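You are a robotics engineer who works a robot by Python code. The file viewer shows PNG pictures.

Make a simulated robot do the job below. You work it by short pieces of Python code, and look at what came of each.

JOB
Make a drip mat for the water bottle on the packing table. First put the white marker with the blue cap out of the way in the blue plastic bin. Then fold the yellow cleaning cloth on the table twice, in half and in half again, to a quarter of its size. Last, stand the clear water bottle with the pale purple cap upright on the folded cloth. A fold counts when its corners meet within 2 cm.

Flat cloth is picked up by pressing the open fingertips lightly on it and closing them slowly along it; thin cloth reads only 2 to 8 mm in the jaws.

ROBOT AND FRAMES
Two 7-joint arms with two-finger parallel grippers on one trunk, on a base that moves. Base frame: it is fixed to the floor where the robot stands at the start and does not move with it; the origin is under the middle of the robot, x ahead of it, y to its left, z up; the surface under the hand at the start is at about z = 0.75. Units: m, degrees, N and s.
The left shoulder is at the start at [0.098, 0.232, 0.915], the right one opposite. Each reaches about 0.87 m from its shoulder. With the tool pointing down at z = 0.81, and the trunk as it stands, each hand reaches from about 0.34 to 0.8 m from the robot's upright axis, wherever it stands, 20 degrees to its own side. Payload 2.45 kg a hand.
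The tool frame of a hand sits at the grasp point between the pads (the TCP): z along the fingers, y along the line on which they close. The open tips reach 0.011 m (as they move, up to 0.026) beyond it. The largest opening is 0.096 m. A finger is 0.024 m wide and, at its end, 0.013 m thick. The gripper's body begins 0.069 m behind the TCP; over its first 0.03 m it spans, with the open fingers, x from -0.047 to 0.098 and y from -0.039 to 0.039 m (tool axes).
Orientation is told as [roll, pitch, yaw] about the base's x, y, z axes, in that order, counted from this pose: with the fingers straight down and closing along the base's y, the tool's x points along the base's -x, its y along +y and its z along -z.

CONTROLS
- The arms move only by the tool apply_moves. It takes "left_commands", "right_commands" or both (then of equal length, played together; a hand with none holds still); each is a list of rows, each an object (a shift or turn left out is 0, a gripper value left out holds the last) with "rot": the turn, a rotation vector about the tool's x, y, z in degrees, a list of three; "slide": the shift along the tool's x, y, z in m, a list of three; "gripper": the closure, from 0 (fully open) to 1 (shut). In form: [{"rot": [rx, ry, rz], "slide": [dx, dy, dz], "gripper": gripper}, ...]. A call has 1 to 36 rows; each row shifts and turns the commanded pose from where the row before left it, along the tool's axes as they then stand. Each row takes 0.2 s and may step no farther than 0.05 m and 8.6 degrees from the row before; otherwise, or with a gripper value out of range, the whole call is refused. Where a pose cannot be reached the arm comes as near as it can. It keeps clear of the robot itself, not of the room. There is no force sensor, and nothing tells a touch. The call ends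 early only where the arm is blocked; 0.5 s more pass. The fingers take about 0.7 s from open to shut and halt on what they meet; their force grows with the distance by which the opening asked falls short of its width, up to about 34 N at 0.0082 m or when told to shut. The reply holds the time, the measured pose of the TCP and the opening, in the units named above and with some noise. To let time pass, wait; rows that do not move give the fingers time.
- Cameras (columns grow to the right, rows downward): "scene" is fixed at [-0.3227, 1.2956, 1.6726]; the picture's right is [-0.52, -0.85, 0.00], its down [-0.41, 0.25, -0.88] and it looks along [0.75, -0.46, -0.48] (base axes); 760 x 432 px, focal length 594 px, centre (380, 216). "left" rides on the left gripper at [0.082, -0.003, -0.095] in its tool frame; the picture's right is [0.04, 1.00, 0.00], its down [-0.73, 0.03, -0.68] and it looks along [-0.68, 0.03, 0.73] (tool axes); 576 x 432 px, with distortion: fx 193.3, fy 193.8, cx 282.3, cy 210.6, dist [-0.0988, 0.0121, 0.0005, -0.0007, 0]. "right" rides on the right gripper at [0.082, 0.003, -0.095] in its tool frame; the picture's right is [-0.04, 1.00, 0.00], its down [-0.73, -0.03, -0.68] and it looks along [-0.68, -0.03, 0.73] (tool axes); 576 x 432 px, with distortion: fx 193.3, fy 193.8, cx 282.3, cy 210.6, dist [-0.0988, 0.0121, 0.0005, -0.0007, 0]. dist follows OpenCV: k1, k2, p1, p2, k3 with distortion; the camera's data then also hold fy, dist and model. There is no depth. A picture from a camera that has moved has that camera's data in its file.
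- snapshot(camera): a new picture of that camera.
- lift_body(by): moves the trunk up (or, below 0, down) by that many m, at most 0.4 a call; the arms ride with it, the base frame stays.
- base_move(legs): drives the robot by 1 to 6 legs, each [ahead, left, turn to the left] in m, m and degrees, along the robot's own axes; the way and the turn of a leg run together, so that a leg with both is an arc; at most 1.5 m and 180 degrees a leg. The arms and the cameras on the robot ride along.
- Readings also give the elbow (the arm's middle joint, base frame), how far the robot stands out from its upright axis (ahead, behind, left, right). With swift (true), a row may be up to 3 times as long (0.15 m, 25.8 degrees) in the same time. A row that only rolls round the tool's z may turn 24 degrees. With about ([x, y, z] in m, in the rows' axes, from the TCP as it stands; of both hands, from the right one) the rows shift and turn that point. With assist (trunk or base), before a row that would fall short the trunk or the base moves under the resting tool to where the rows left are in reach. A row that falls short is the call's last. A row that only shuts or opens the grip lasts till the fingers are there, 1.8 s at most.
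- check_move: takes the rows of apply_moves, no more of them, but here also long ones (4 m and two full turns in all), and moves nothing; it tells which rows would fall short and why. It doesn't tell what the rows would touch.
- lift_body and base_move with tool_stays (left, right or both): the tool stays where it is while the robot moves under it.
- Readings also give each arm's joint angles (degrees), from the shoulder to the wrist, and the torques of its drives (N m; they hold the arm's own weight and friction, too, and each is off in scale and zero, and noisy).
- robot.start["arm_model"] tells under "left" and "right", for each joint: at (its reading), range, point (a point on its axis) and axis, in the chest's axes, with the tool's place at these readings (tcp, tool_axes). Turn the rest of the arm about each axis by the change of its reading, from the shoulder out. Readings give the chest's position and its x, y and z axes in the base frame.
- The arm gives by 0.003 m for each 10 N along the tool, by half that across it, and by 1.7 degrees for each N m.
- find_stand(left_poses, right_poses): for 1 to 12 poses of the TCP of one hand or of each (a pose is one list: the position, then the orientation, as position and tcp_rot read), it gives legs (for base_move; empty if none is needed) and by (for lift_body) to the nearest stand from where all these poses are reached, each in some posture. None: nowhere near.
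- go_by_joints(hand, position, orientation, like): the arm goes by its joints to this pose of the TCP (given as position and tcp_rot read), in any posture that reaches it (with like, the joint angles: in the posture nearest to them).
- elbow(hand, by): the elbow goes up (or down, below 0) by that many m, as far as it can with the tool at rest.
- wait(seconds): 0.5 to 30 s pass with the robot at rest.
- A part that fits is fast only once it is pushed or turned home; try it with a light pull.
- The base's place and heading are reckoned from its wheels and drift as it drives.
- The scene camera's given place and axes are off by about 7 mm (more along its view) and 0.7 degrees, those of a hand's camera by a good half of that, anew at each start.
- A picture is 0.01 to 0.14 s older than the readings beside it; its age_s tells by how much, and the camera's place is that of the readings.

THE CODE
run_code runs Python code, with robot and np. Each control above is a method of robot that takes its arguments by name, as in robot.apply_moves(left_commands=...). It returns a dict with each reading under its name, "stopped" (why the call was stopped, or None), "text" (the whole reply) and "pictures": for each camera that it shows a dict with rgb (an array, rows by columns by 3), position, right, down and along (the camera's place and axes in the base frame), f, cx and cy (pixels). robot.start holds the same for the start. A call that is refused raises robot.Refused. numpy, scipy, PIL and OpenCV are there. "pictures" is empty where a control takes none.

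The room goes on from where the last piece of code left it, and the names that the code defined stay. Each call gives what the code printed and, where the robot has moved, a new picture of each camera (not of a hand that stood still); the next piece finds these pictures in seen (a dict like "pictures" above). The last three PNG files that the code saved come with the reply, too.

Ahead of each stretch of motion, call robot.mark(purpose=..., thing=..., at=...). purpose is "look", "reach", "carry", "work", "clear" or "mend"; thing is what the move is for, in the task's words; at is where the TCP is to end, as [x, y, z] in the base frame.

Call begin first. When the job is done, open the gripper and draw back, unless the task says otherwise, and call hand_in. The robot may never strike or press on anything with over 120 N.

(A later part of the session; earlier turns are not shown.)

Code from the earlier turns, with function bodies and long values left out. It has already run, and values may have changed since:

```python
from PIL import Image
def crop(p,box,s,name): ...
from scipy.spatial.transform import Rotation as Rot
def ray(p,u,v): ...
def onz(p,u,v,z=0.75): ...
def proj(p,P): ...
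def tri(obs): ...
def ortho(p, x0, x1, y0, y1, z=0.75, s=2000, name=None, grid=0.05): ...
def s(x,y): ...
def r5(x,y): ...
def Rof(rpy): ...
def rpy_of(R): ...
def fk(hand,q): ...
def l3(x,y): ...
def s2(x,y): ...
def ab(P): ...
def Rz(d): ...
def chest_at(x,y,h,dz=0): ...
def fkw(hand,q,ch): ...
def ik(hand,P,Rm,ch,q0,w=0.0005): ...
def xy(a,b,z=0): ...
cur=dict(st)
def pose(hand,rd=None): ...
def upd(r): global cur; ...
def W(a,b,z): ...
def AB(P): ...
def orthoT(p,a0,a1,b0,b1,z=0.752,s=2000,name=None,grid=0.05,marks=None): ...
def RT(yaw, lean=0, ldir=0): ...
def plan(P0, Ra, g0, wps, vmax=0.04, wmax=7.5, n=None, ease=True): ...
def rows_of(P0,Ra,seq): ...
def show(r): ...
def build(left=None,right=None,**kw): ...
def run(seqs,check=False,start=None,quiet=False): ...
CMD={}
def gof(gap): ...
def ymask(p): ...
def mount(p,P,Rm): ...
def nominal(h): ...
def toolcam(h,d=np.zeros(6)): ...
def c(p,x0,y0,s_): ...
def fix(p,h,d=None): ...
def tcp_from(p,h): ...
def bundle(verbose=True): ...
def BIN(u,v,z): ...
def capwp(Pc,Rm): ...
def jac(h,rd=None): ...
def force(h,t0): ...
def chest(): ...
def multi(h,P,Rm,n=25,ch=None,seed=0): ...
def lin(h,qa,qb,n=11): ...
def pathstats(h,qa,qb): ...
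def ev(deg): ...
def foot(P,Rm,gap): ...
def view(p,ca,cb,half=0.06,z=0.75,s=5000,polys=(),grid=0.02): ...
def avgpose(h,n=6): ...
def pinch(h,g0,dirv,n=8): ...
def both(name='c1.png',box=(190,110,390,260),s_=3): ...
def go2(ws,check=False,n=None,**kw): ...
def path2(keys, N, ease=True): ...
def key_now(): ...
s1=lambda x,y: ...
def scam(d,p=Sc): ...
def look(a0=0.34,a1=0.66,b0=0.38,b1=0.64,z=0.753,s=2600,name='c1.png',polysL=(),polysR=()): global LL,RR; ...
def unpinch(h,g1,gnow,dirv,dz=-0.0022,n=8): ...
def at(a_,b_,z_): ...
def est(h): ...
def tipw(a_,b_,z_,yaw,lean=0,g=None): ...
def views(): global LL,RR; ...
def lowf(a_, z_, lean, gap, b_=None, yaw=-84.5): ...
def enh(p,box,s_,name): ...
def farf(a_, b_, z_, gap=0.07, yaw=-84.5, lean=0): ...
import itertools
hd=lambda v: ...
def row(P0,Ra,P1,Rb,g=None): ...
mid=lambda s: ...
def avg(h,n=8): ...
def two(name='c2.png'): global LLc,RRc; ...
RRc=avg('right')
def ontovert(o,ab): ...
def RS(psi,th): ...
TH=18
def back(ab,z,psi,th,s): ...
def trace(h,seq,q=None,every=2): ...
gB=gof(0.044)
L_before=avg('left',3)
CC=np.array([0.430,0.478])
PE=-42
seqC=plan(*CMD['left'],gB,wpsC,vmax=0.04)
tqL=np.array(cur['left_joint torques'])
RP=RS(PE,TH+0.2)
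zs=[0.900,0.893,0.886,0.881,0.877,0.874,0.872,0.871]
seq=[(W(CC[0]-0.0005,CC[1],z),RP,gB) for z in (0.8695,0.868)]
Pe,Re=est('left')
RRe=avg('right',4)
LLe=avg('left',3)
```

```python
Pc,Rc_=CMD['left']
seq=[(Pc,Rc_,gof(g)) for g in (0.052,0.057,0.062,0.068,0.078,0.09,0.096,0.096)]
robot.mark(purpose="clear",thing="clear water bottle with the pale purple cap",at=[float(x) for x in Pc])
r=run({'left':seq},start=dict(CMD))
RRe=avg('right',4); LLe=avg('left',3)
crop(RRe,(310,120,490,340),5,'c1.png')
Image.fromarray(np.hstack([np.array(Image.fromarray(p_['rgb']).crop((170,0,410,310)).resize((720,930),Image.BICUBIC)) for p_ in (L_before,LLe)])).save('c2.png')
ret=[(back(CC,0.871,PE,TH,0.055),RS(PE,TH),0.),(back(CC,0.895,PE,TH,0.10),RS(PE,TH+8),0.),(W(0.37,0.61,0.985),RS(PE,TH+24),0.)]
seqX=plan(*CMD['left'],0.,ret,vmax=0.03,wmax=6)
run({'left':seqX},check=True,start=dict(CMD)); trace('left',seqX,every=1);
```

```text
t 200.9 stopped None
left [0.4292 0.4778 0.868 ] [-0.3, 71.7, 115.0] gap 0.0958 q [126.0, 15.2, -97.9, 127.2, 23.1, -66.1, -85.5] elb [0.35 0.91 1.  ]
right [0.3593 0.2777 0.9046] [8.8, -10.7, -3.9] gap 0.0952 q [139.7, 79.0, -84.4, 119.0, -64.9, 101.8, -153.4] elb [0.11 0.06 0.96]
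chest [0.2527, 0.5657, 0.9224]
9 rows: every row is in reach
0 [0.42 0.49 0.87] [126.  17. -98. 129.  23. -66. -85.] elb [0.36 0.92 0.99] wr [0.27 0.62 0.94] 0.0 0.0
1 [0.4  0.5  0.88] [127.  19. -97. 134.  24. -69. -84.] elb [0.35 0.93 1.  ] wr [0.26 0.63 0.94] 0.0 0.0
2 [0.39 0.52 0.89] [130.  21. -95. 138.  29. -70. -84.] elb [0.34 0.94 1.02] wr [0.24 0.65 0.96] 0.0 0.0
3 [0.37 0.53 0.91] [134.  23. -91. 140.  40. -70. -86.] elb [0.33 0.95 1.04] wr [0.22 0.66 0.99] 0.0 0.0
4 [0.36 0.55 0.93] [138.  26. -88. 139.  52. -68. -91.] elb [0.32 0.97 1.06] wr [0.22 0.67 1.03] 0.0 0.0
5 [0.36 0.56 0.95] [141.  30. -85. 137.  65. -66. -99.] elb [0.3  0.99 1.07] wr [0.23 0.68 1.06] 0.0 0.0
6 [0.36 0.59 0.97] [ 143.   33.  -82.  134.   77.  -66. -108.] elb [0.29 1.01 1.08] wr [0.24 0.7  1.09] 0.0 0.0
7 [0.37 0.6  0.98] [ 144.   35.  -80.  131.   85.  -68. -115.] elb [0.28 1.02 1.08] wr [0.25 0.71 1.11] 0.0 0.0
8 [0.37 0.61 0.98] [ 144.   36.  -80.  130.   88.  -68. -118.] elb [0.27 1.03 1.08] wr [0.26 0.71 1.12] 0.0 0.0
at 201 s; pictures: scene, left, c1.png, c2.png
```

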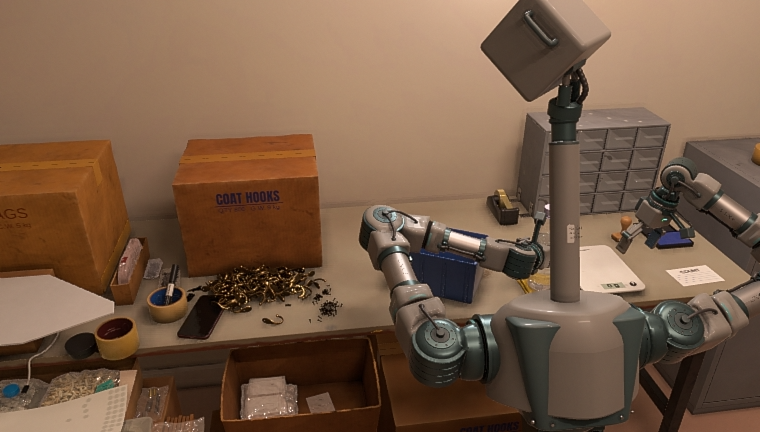

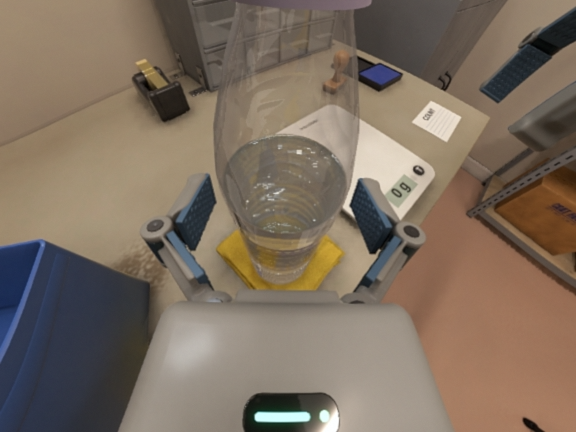

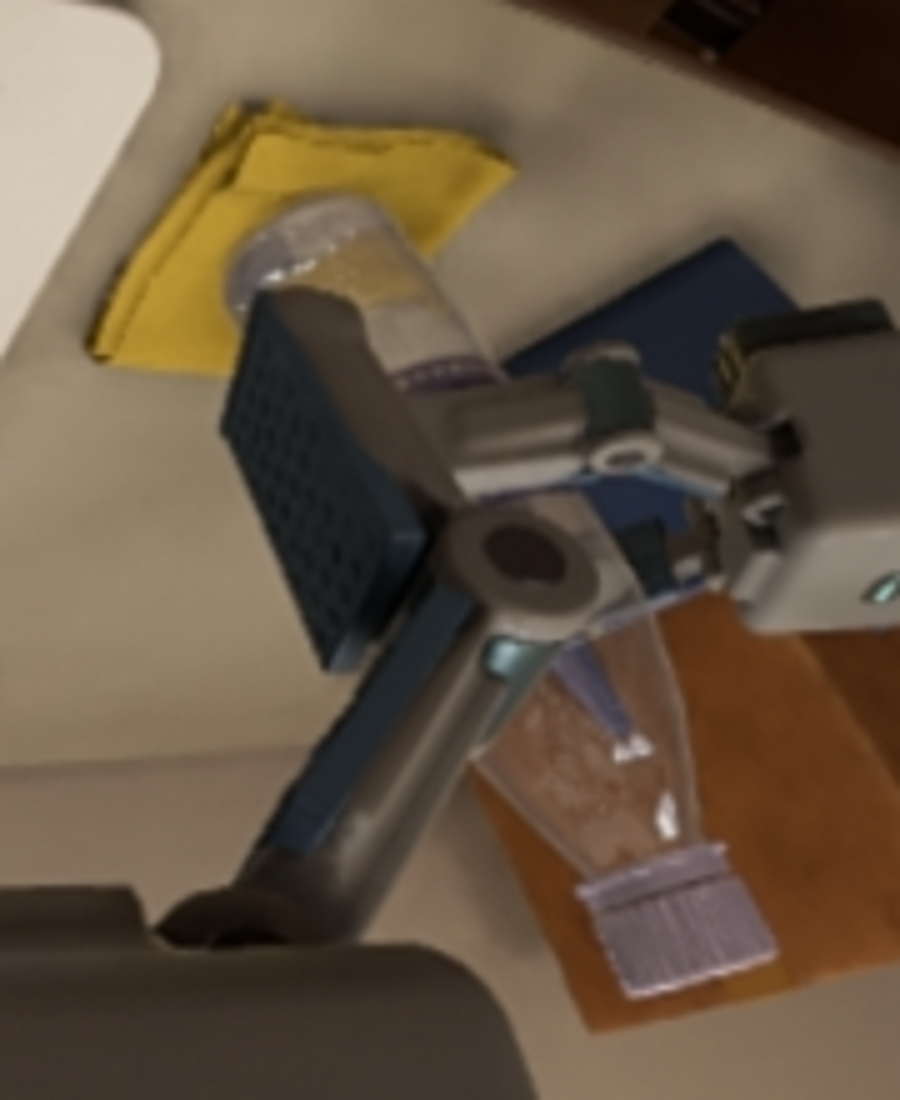

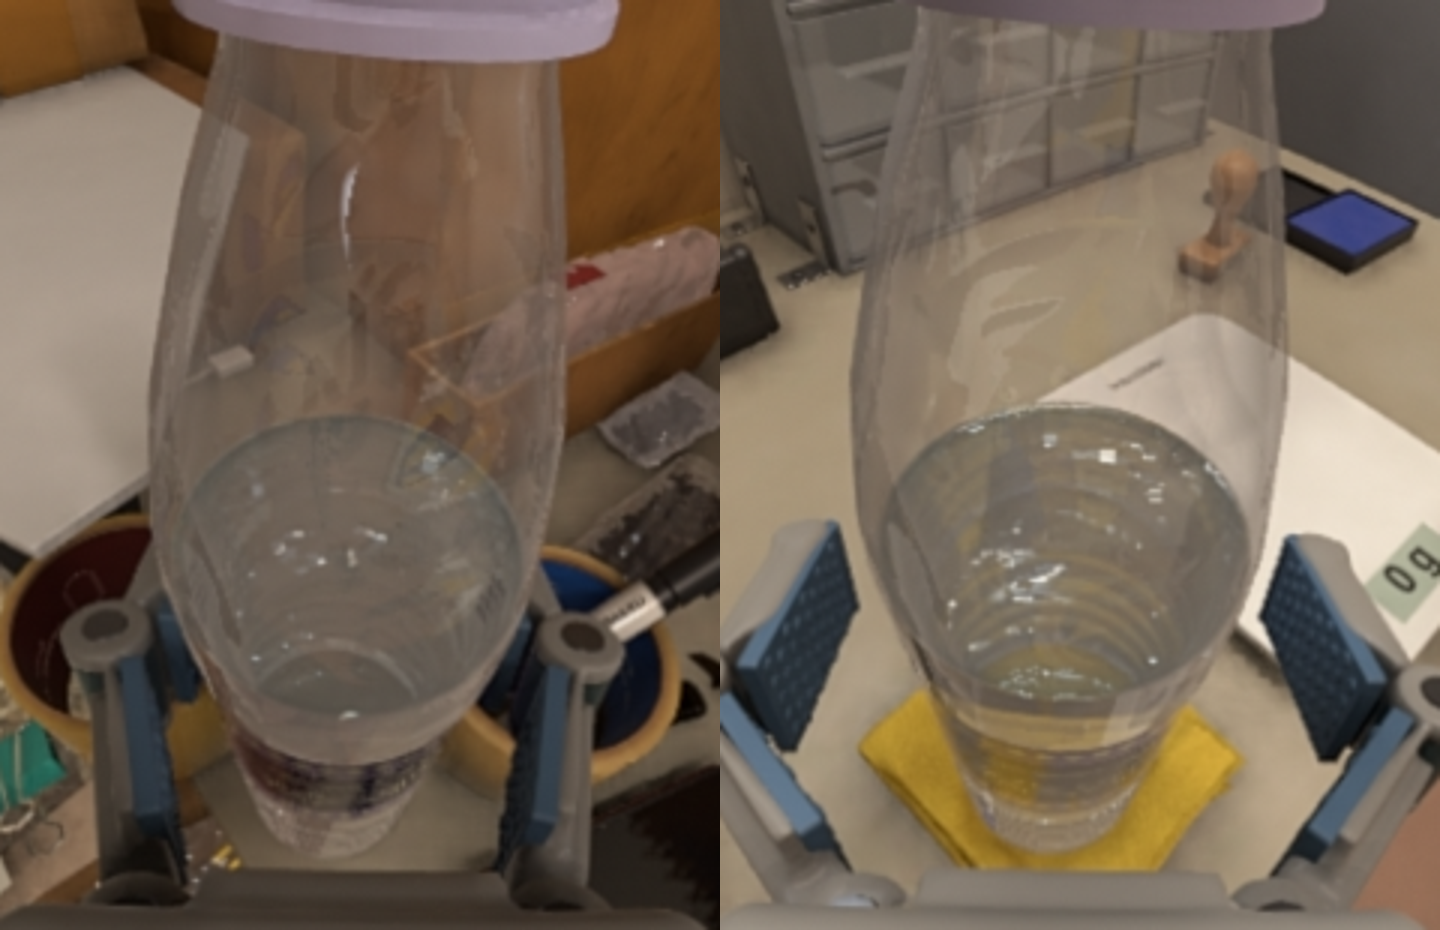

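```python
robot.mark(purpose="clear",thing="clear water bottle with the pale purple cap",at=[float(x) for x in seqX[-1][0]])
r=run({'left':seqX},start=dict(CMD))
RRf=avg('right',8); LLf=avg('left',8)
crop(RRf,(320,130,420,210),12,'c1.png')
crop(LLf,(180,30,420,300),4,'c2.png')
Image.fromarray(np.hstack([view(RRf,0.43,0.48,half=0.09,z=0.754,s=4000,grid=0.01),view(LLf,0.43,0.48,half=0.09,z=0.754,s=4000,grid=0.01)])).save('c3.png')
```

```text
t 203.9 stopped None
left [0.3686 0.6117 0.9843] [0.1, 48.4, 115.2] gap 0.0958 q [146.3, 36.4, -80.8, 130.4, 88.1, -67.2, -117.0] elb [0.27 1.03 1.08]
right [0.3594 0.2776 0.9046] [8.8, -10.7, -3.9] gap 0.0952 q [139.7, 79.1, -84.5, 118.9, -65.0, 101.8, -153.6] elb [0.11 0.06 0.96]
chest [0.2521, 0.5673, 0.9236]
at 204 s; pictures: scene, left, c1.png, c2.png, c3.png
```

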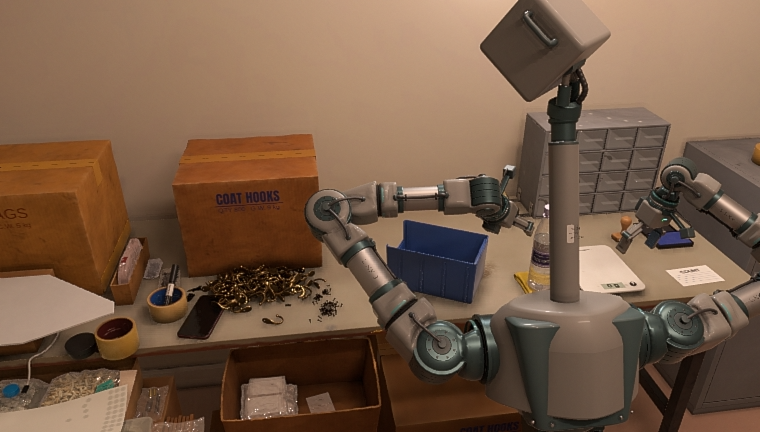

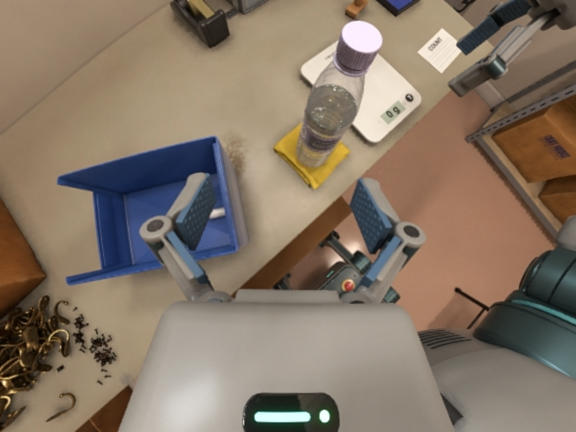

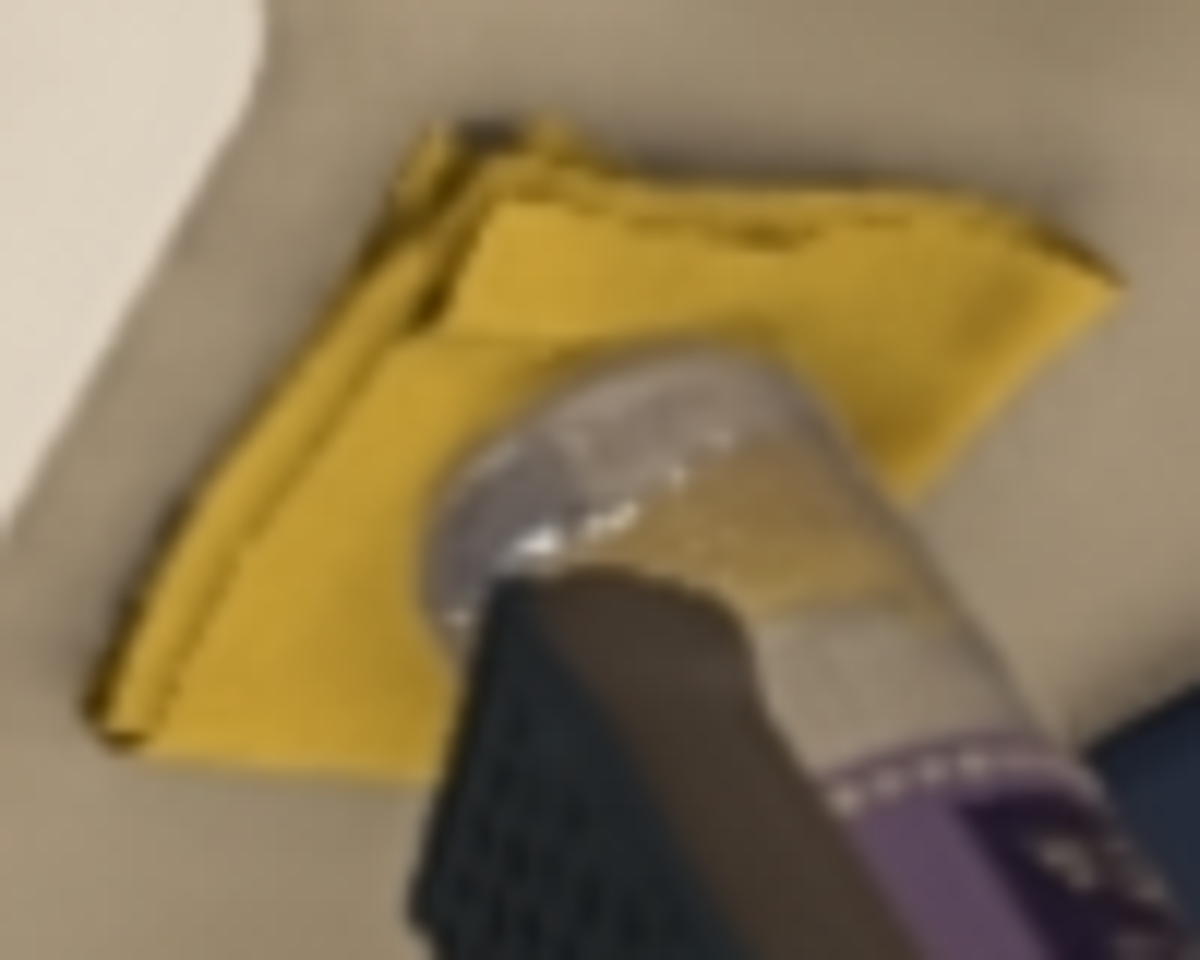

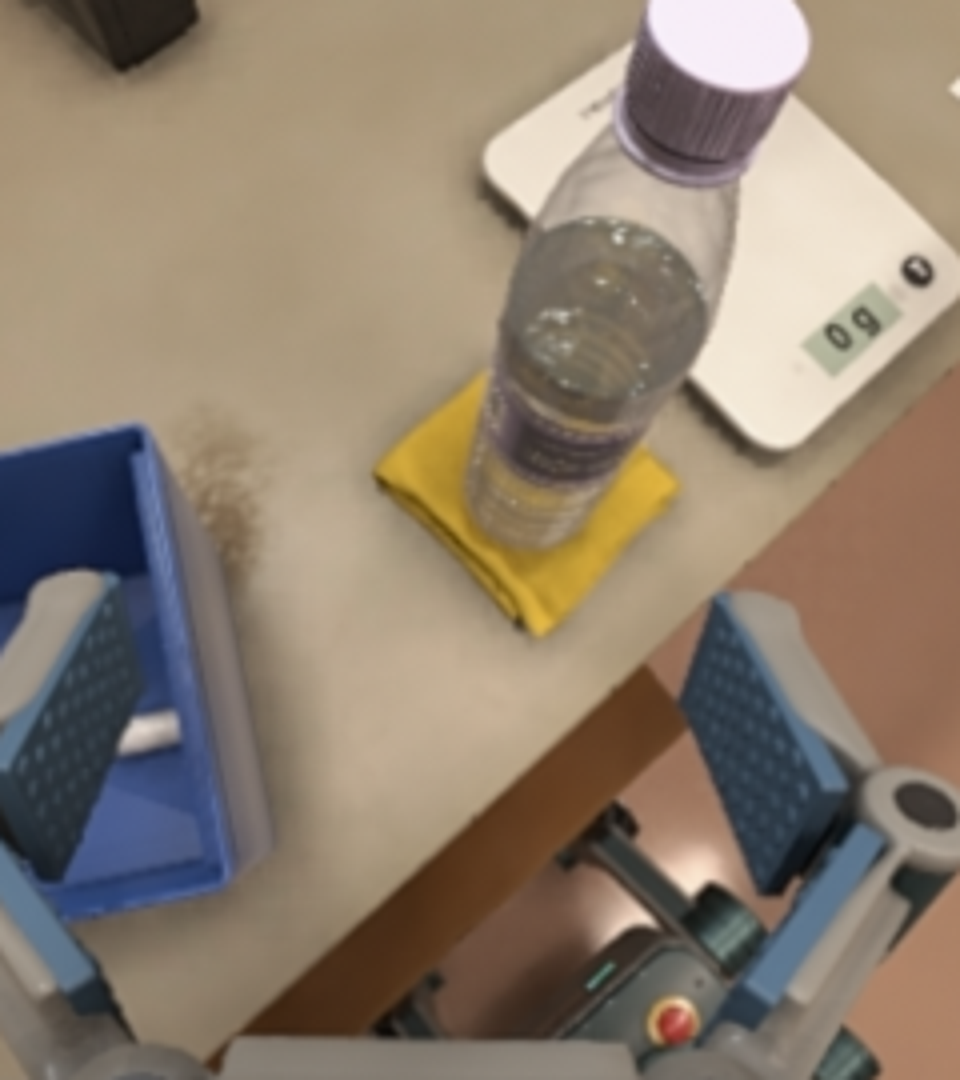

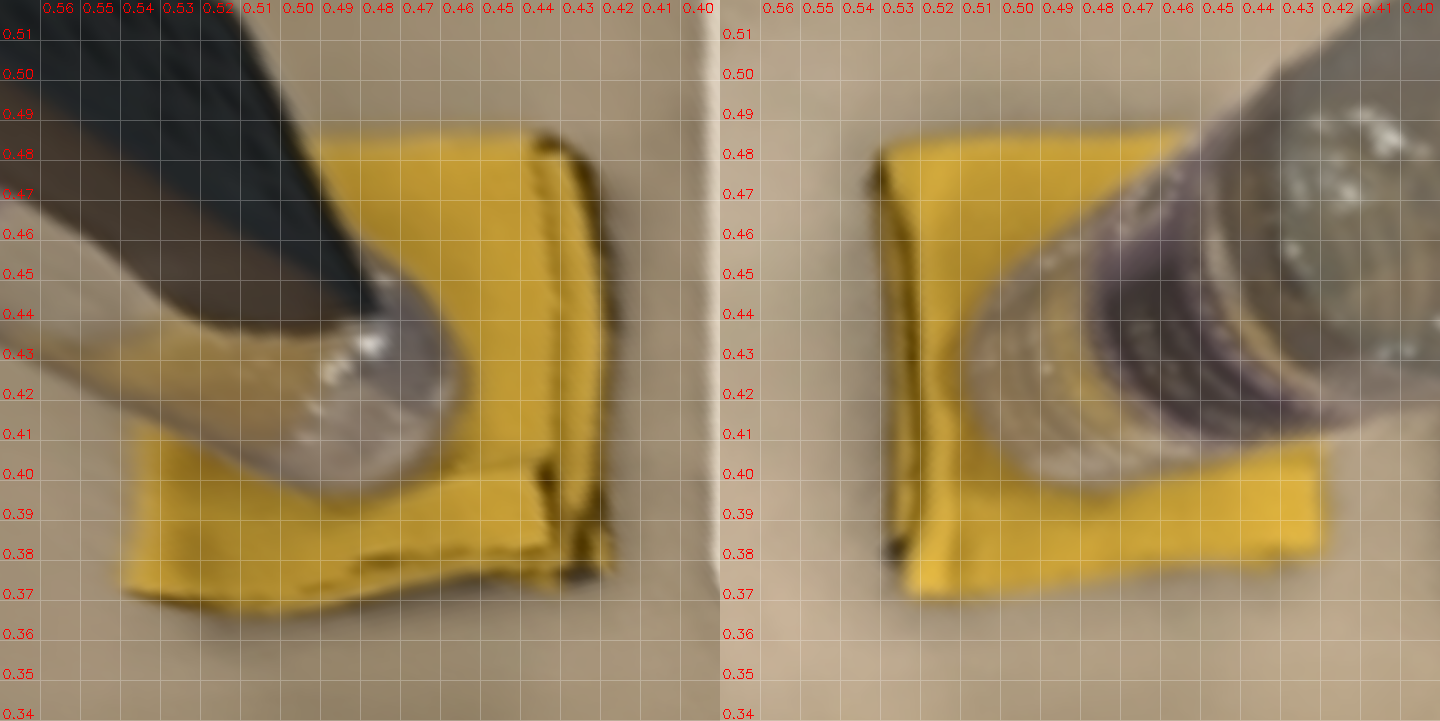

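```python
g1=c(RRf,320,130,12); g0=c(RRc,255,130,8); gl=c(LLf,180,30,4)
X={}
X['T'],rT=tri([g1(548,112),g0(358,152)]); X['B'],rB=tri([g1(440,116),g0(245,172)])
print(rT,rB)
X={k:AB(v) for k,v in X.items()}
for z in (0.754,0.758,0.762): print(z,'C3',AB(onz(*g1(492,160),z=z)).round(4),'C4',AB(onz(*g1(497,205),z=z)).round(4),'left view',AB(onz(*gl(680,488),z=z)).round(4))
X['C3']=AB(onz(*g1(492,160),z=0.755)); X['C4']=AB(onz(*g1(497,205),z=0.76))
KU,rK=tri([g1(1128,287),gl(537,637)]); X['KU']=AB(KU); print(rK)
X['KL']=AB(onz(*gl(516,622),z=0.752))
for k in X: print(k,X[k].round(4))
for a_,b_ in list(itertools.combinations(['T','B','C3','C4'],2))+[('KU','KL')]:
    print(a_,b_,round(np.linalg.norm(X[a_]-X[b_])*100,2))
crop(RRf,(400,280,480,340),12,'c1.png')
S2=avg('scene',6)
Image.fromarray(np.vstack([np.array(Image.fromarray(p_['rgb']).crop((0,90,760,400)).resize((1520,620),Image.BICUBIC)) for p_ in (robot.start['pictures']['scene'],S2)])).save('c2.png')
crop(LLf,(270,130,360,200),12,'c3.png')
print('cap from left cam at z .984',AB(onz(LLf,362,37,z=0.984)))
```

```text
[0.0, 0.0] [0.0008, 0.0008]
0.754 C3 [0.3792 0.4279 0.754 ] C4 [0.3847 0.4328 0.754 ] left view [0.3814 0.4204 0.754 ]
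0.758 C3 [0.3773 0.4245 0.758 ] C4 [0.3827 0.4292 0.758 ] left view [0.3812 0.4227 0.758 ]
0.762 C3 [0.3753 0.421  0.762 ] C4 [0.3807 0.4256 0.762 ] left view [0.3809 0.4251 0.762 ]
[0.0021, 0.0021]
T [0.3719 0.4321 0.7527]
B [0.378  0.4205 0.7504]
C3 [0.3787 0.4271 0.755 ]
C4 [0.3817 0.4274 0.76  ]
KU [0.3701 0.5271 0.7629]
KL [0.3842 0.5261 0.752 ]
T B 1.34
T C3 0.87
T C4 1.3
B C3 0.81
B C4 1.24
C3 C4 0.58
KU KL 1.78
cap from left cam at z .984 [0.42940231 0.47783376 0.984     ]
at 204 s; pictures: c1.png, c2.png, c3.png
```

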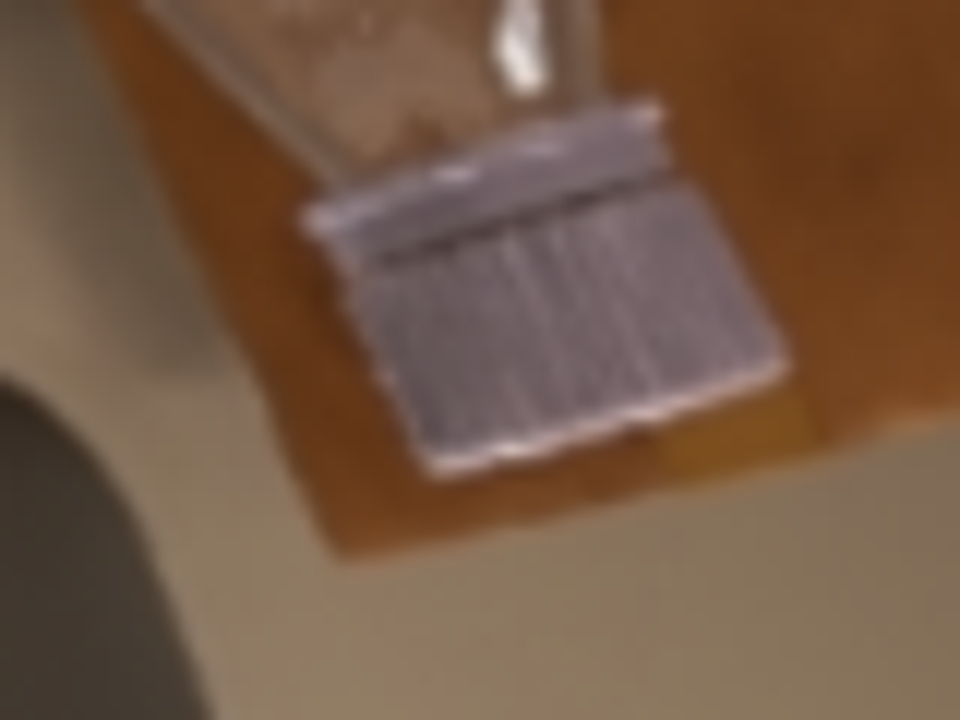

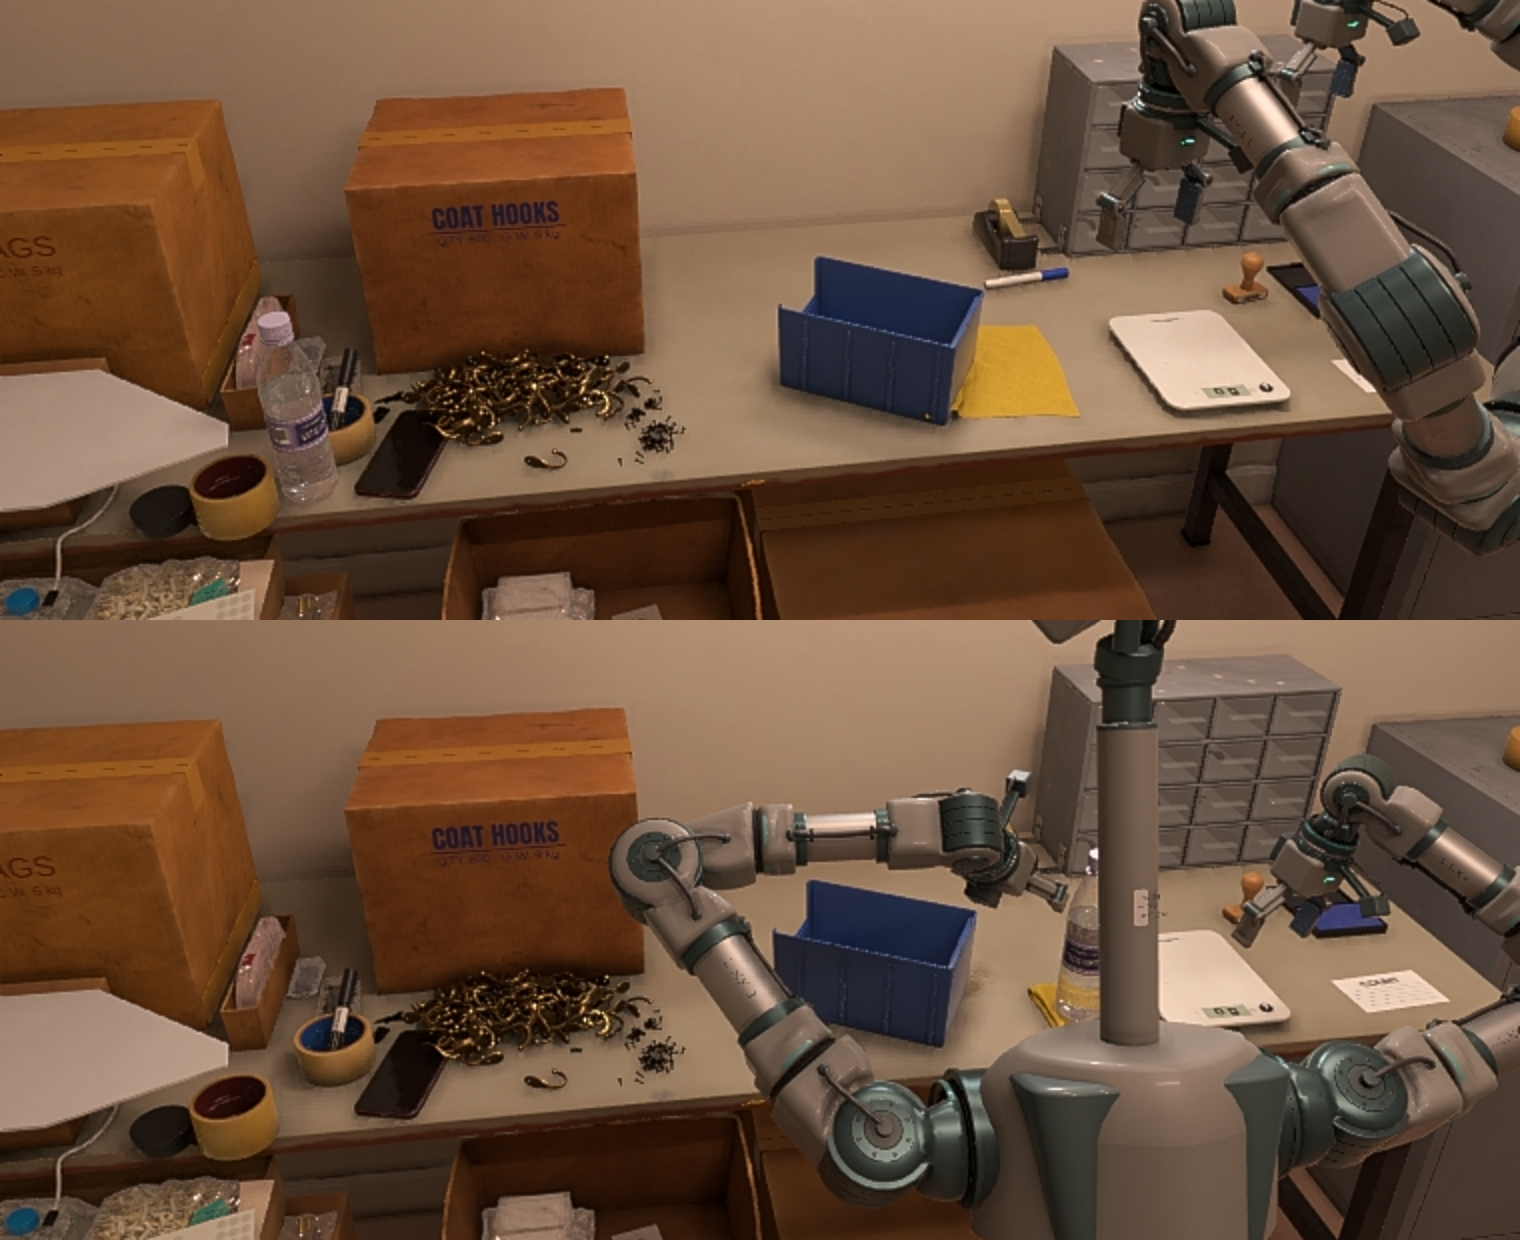

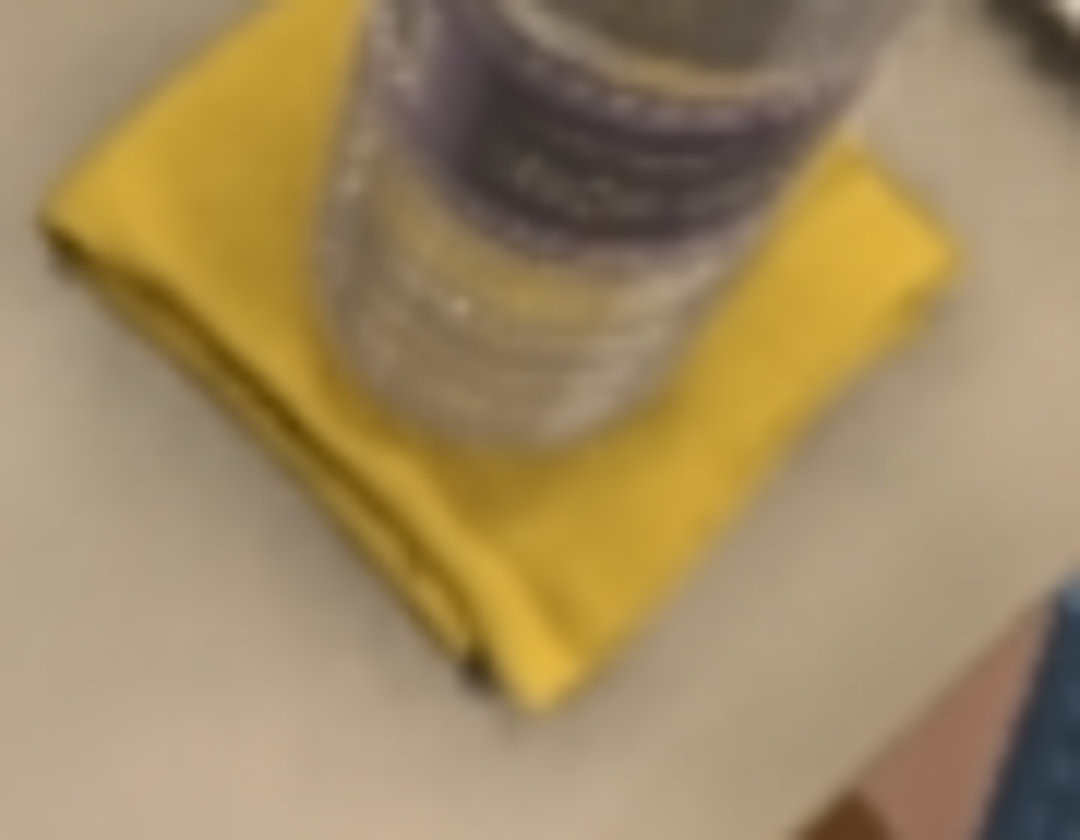

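```python
robot.wait(seconds=4)
L2=avg('left',6); R2_=avg('right',6)
def capc(p_):
    im=p_['rgb'][10:70,330:395].astype(float); m=(im.min(2)>205)&(im[...,2]>=im[...,1]); ys,xs=np.nonzero(m); return xs.mean()+330,ys.mean()+10,len(xs)
print(capc(LLf),capc(L2))
Image.fromarray(np.hstack([np.array(Image.fromarray(p_['rgb']).crop((240,10,410,210)).resize((680,800),Image.BICUBIC)) for p_ in (LLf,L2)])).save('c1.png')
Image.fromarray(np.hstack([np.array(Image.fromarray(p_['rgb']).crop((320,130,420,210)).resize((700,560),Image.BICUBIC)) for p_ in (RRf,R2_)])).save('c2.png')
```

```text
(np.float64(361.6872998932764), np.float64(36.182497331910355), 937) (np.float64(362.28846153846155), np.float64(35.77350427350427), 936)
at 208 s; pictures: scene, c1.png, c2.png
```

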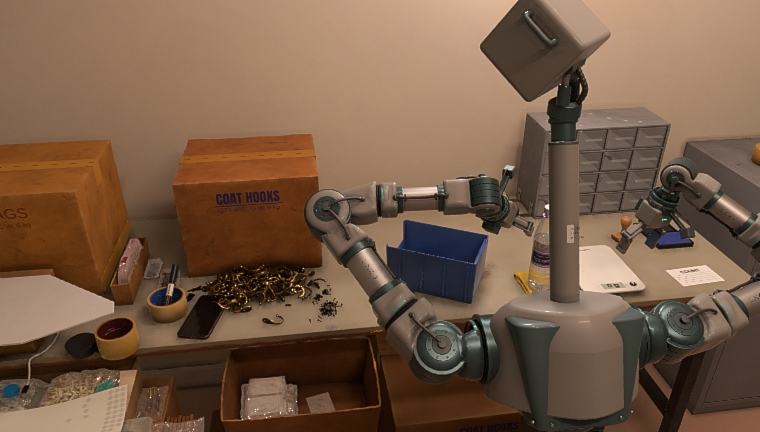

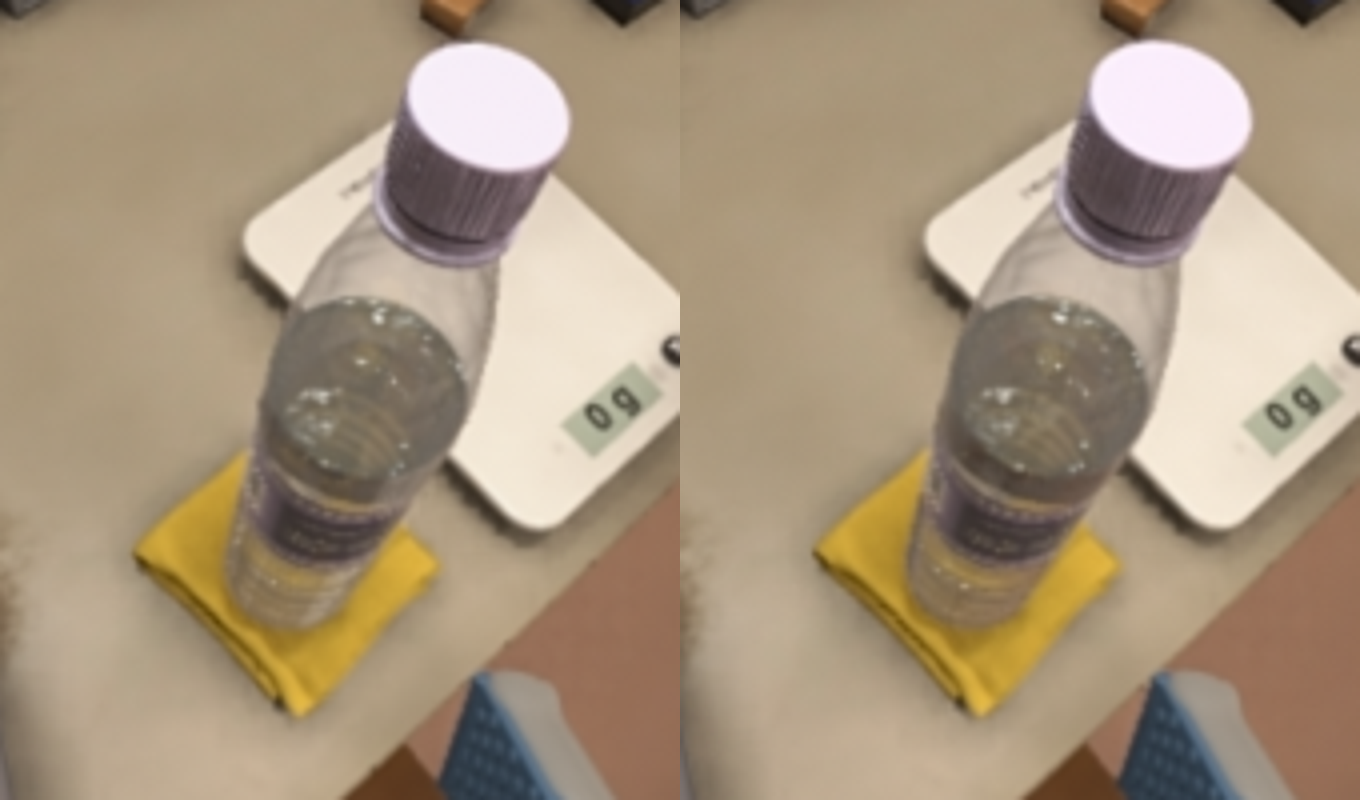

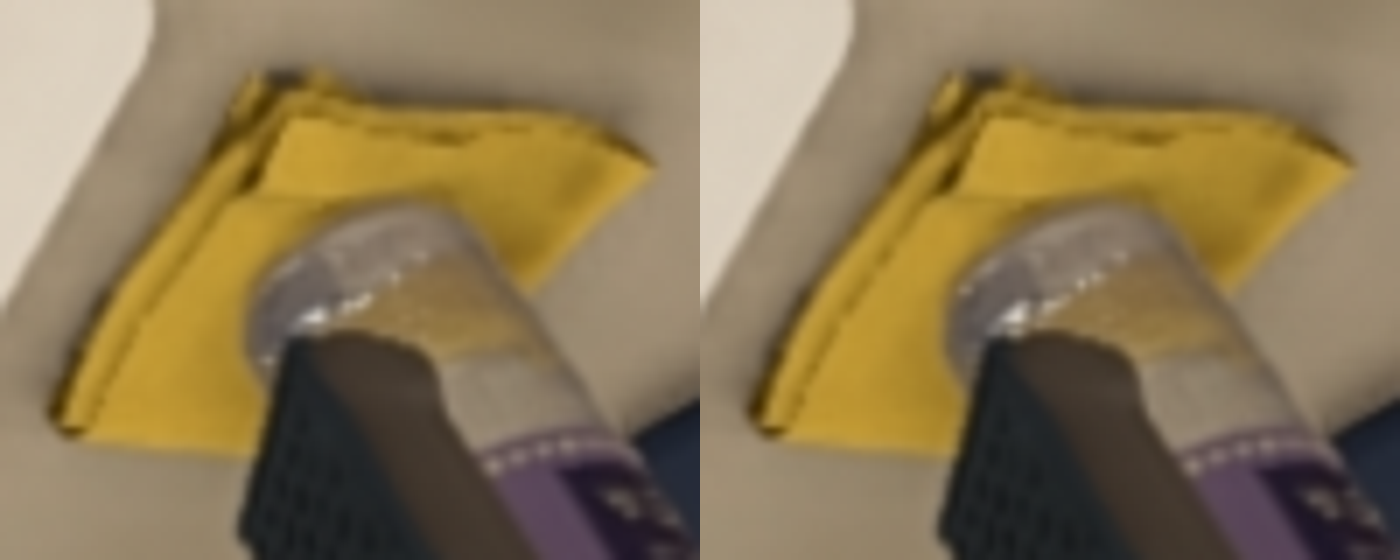

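Request:
hand_in()

```text
Handed in.
```

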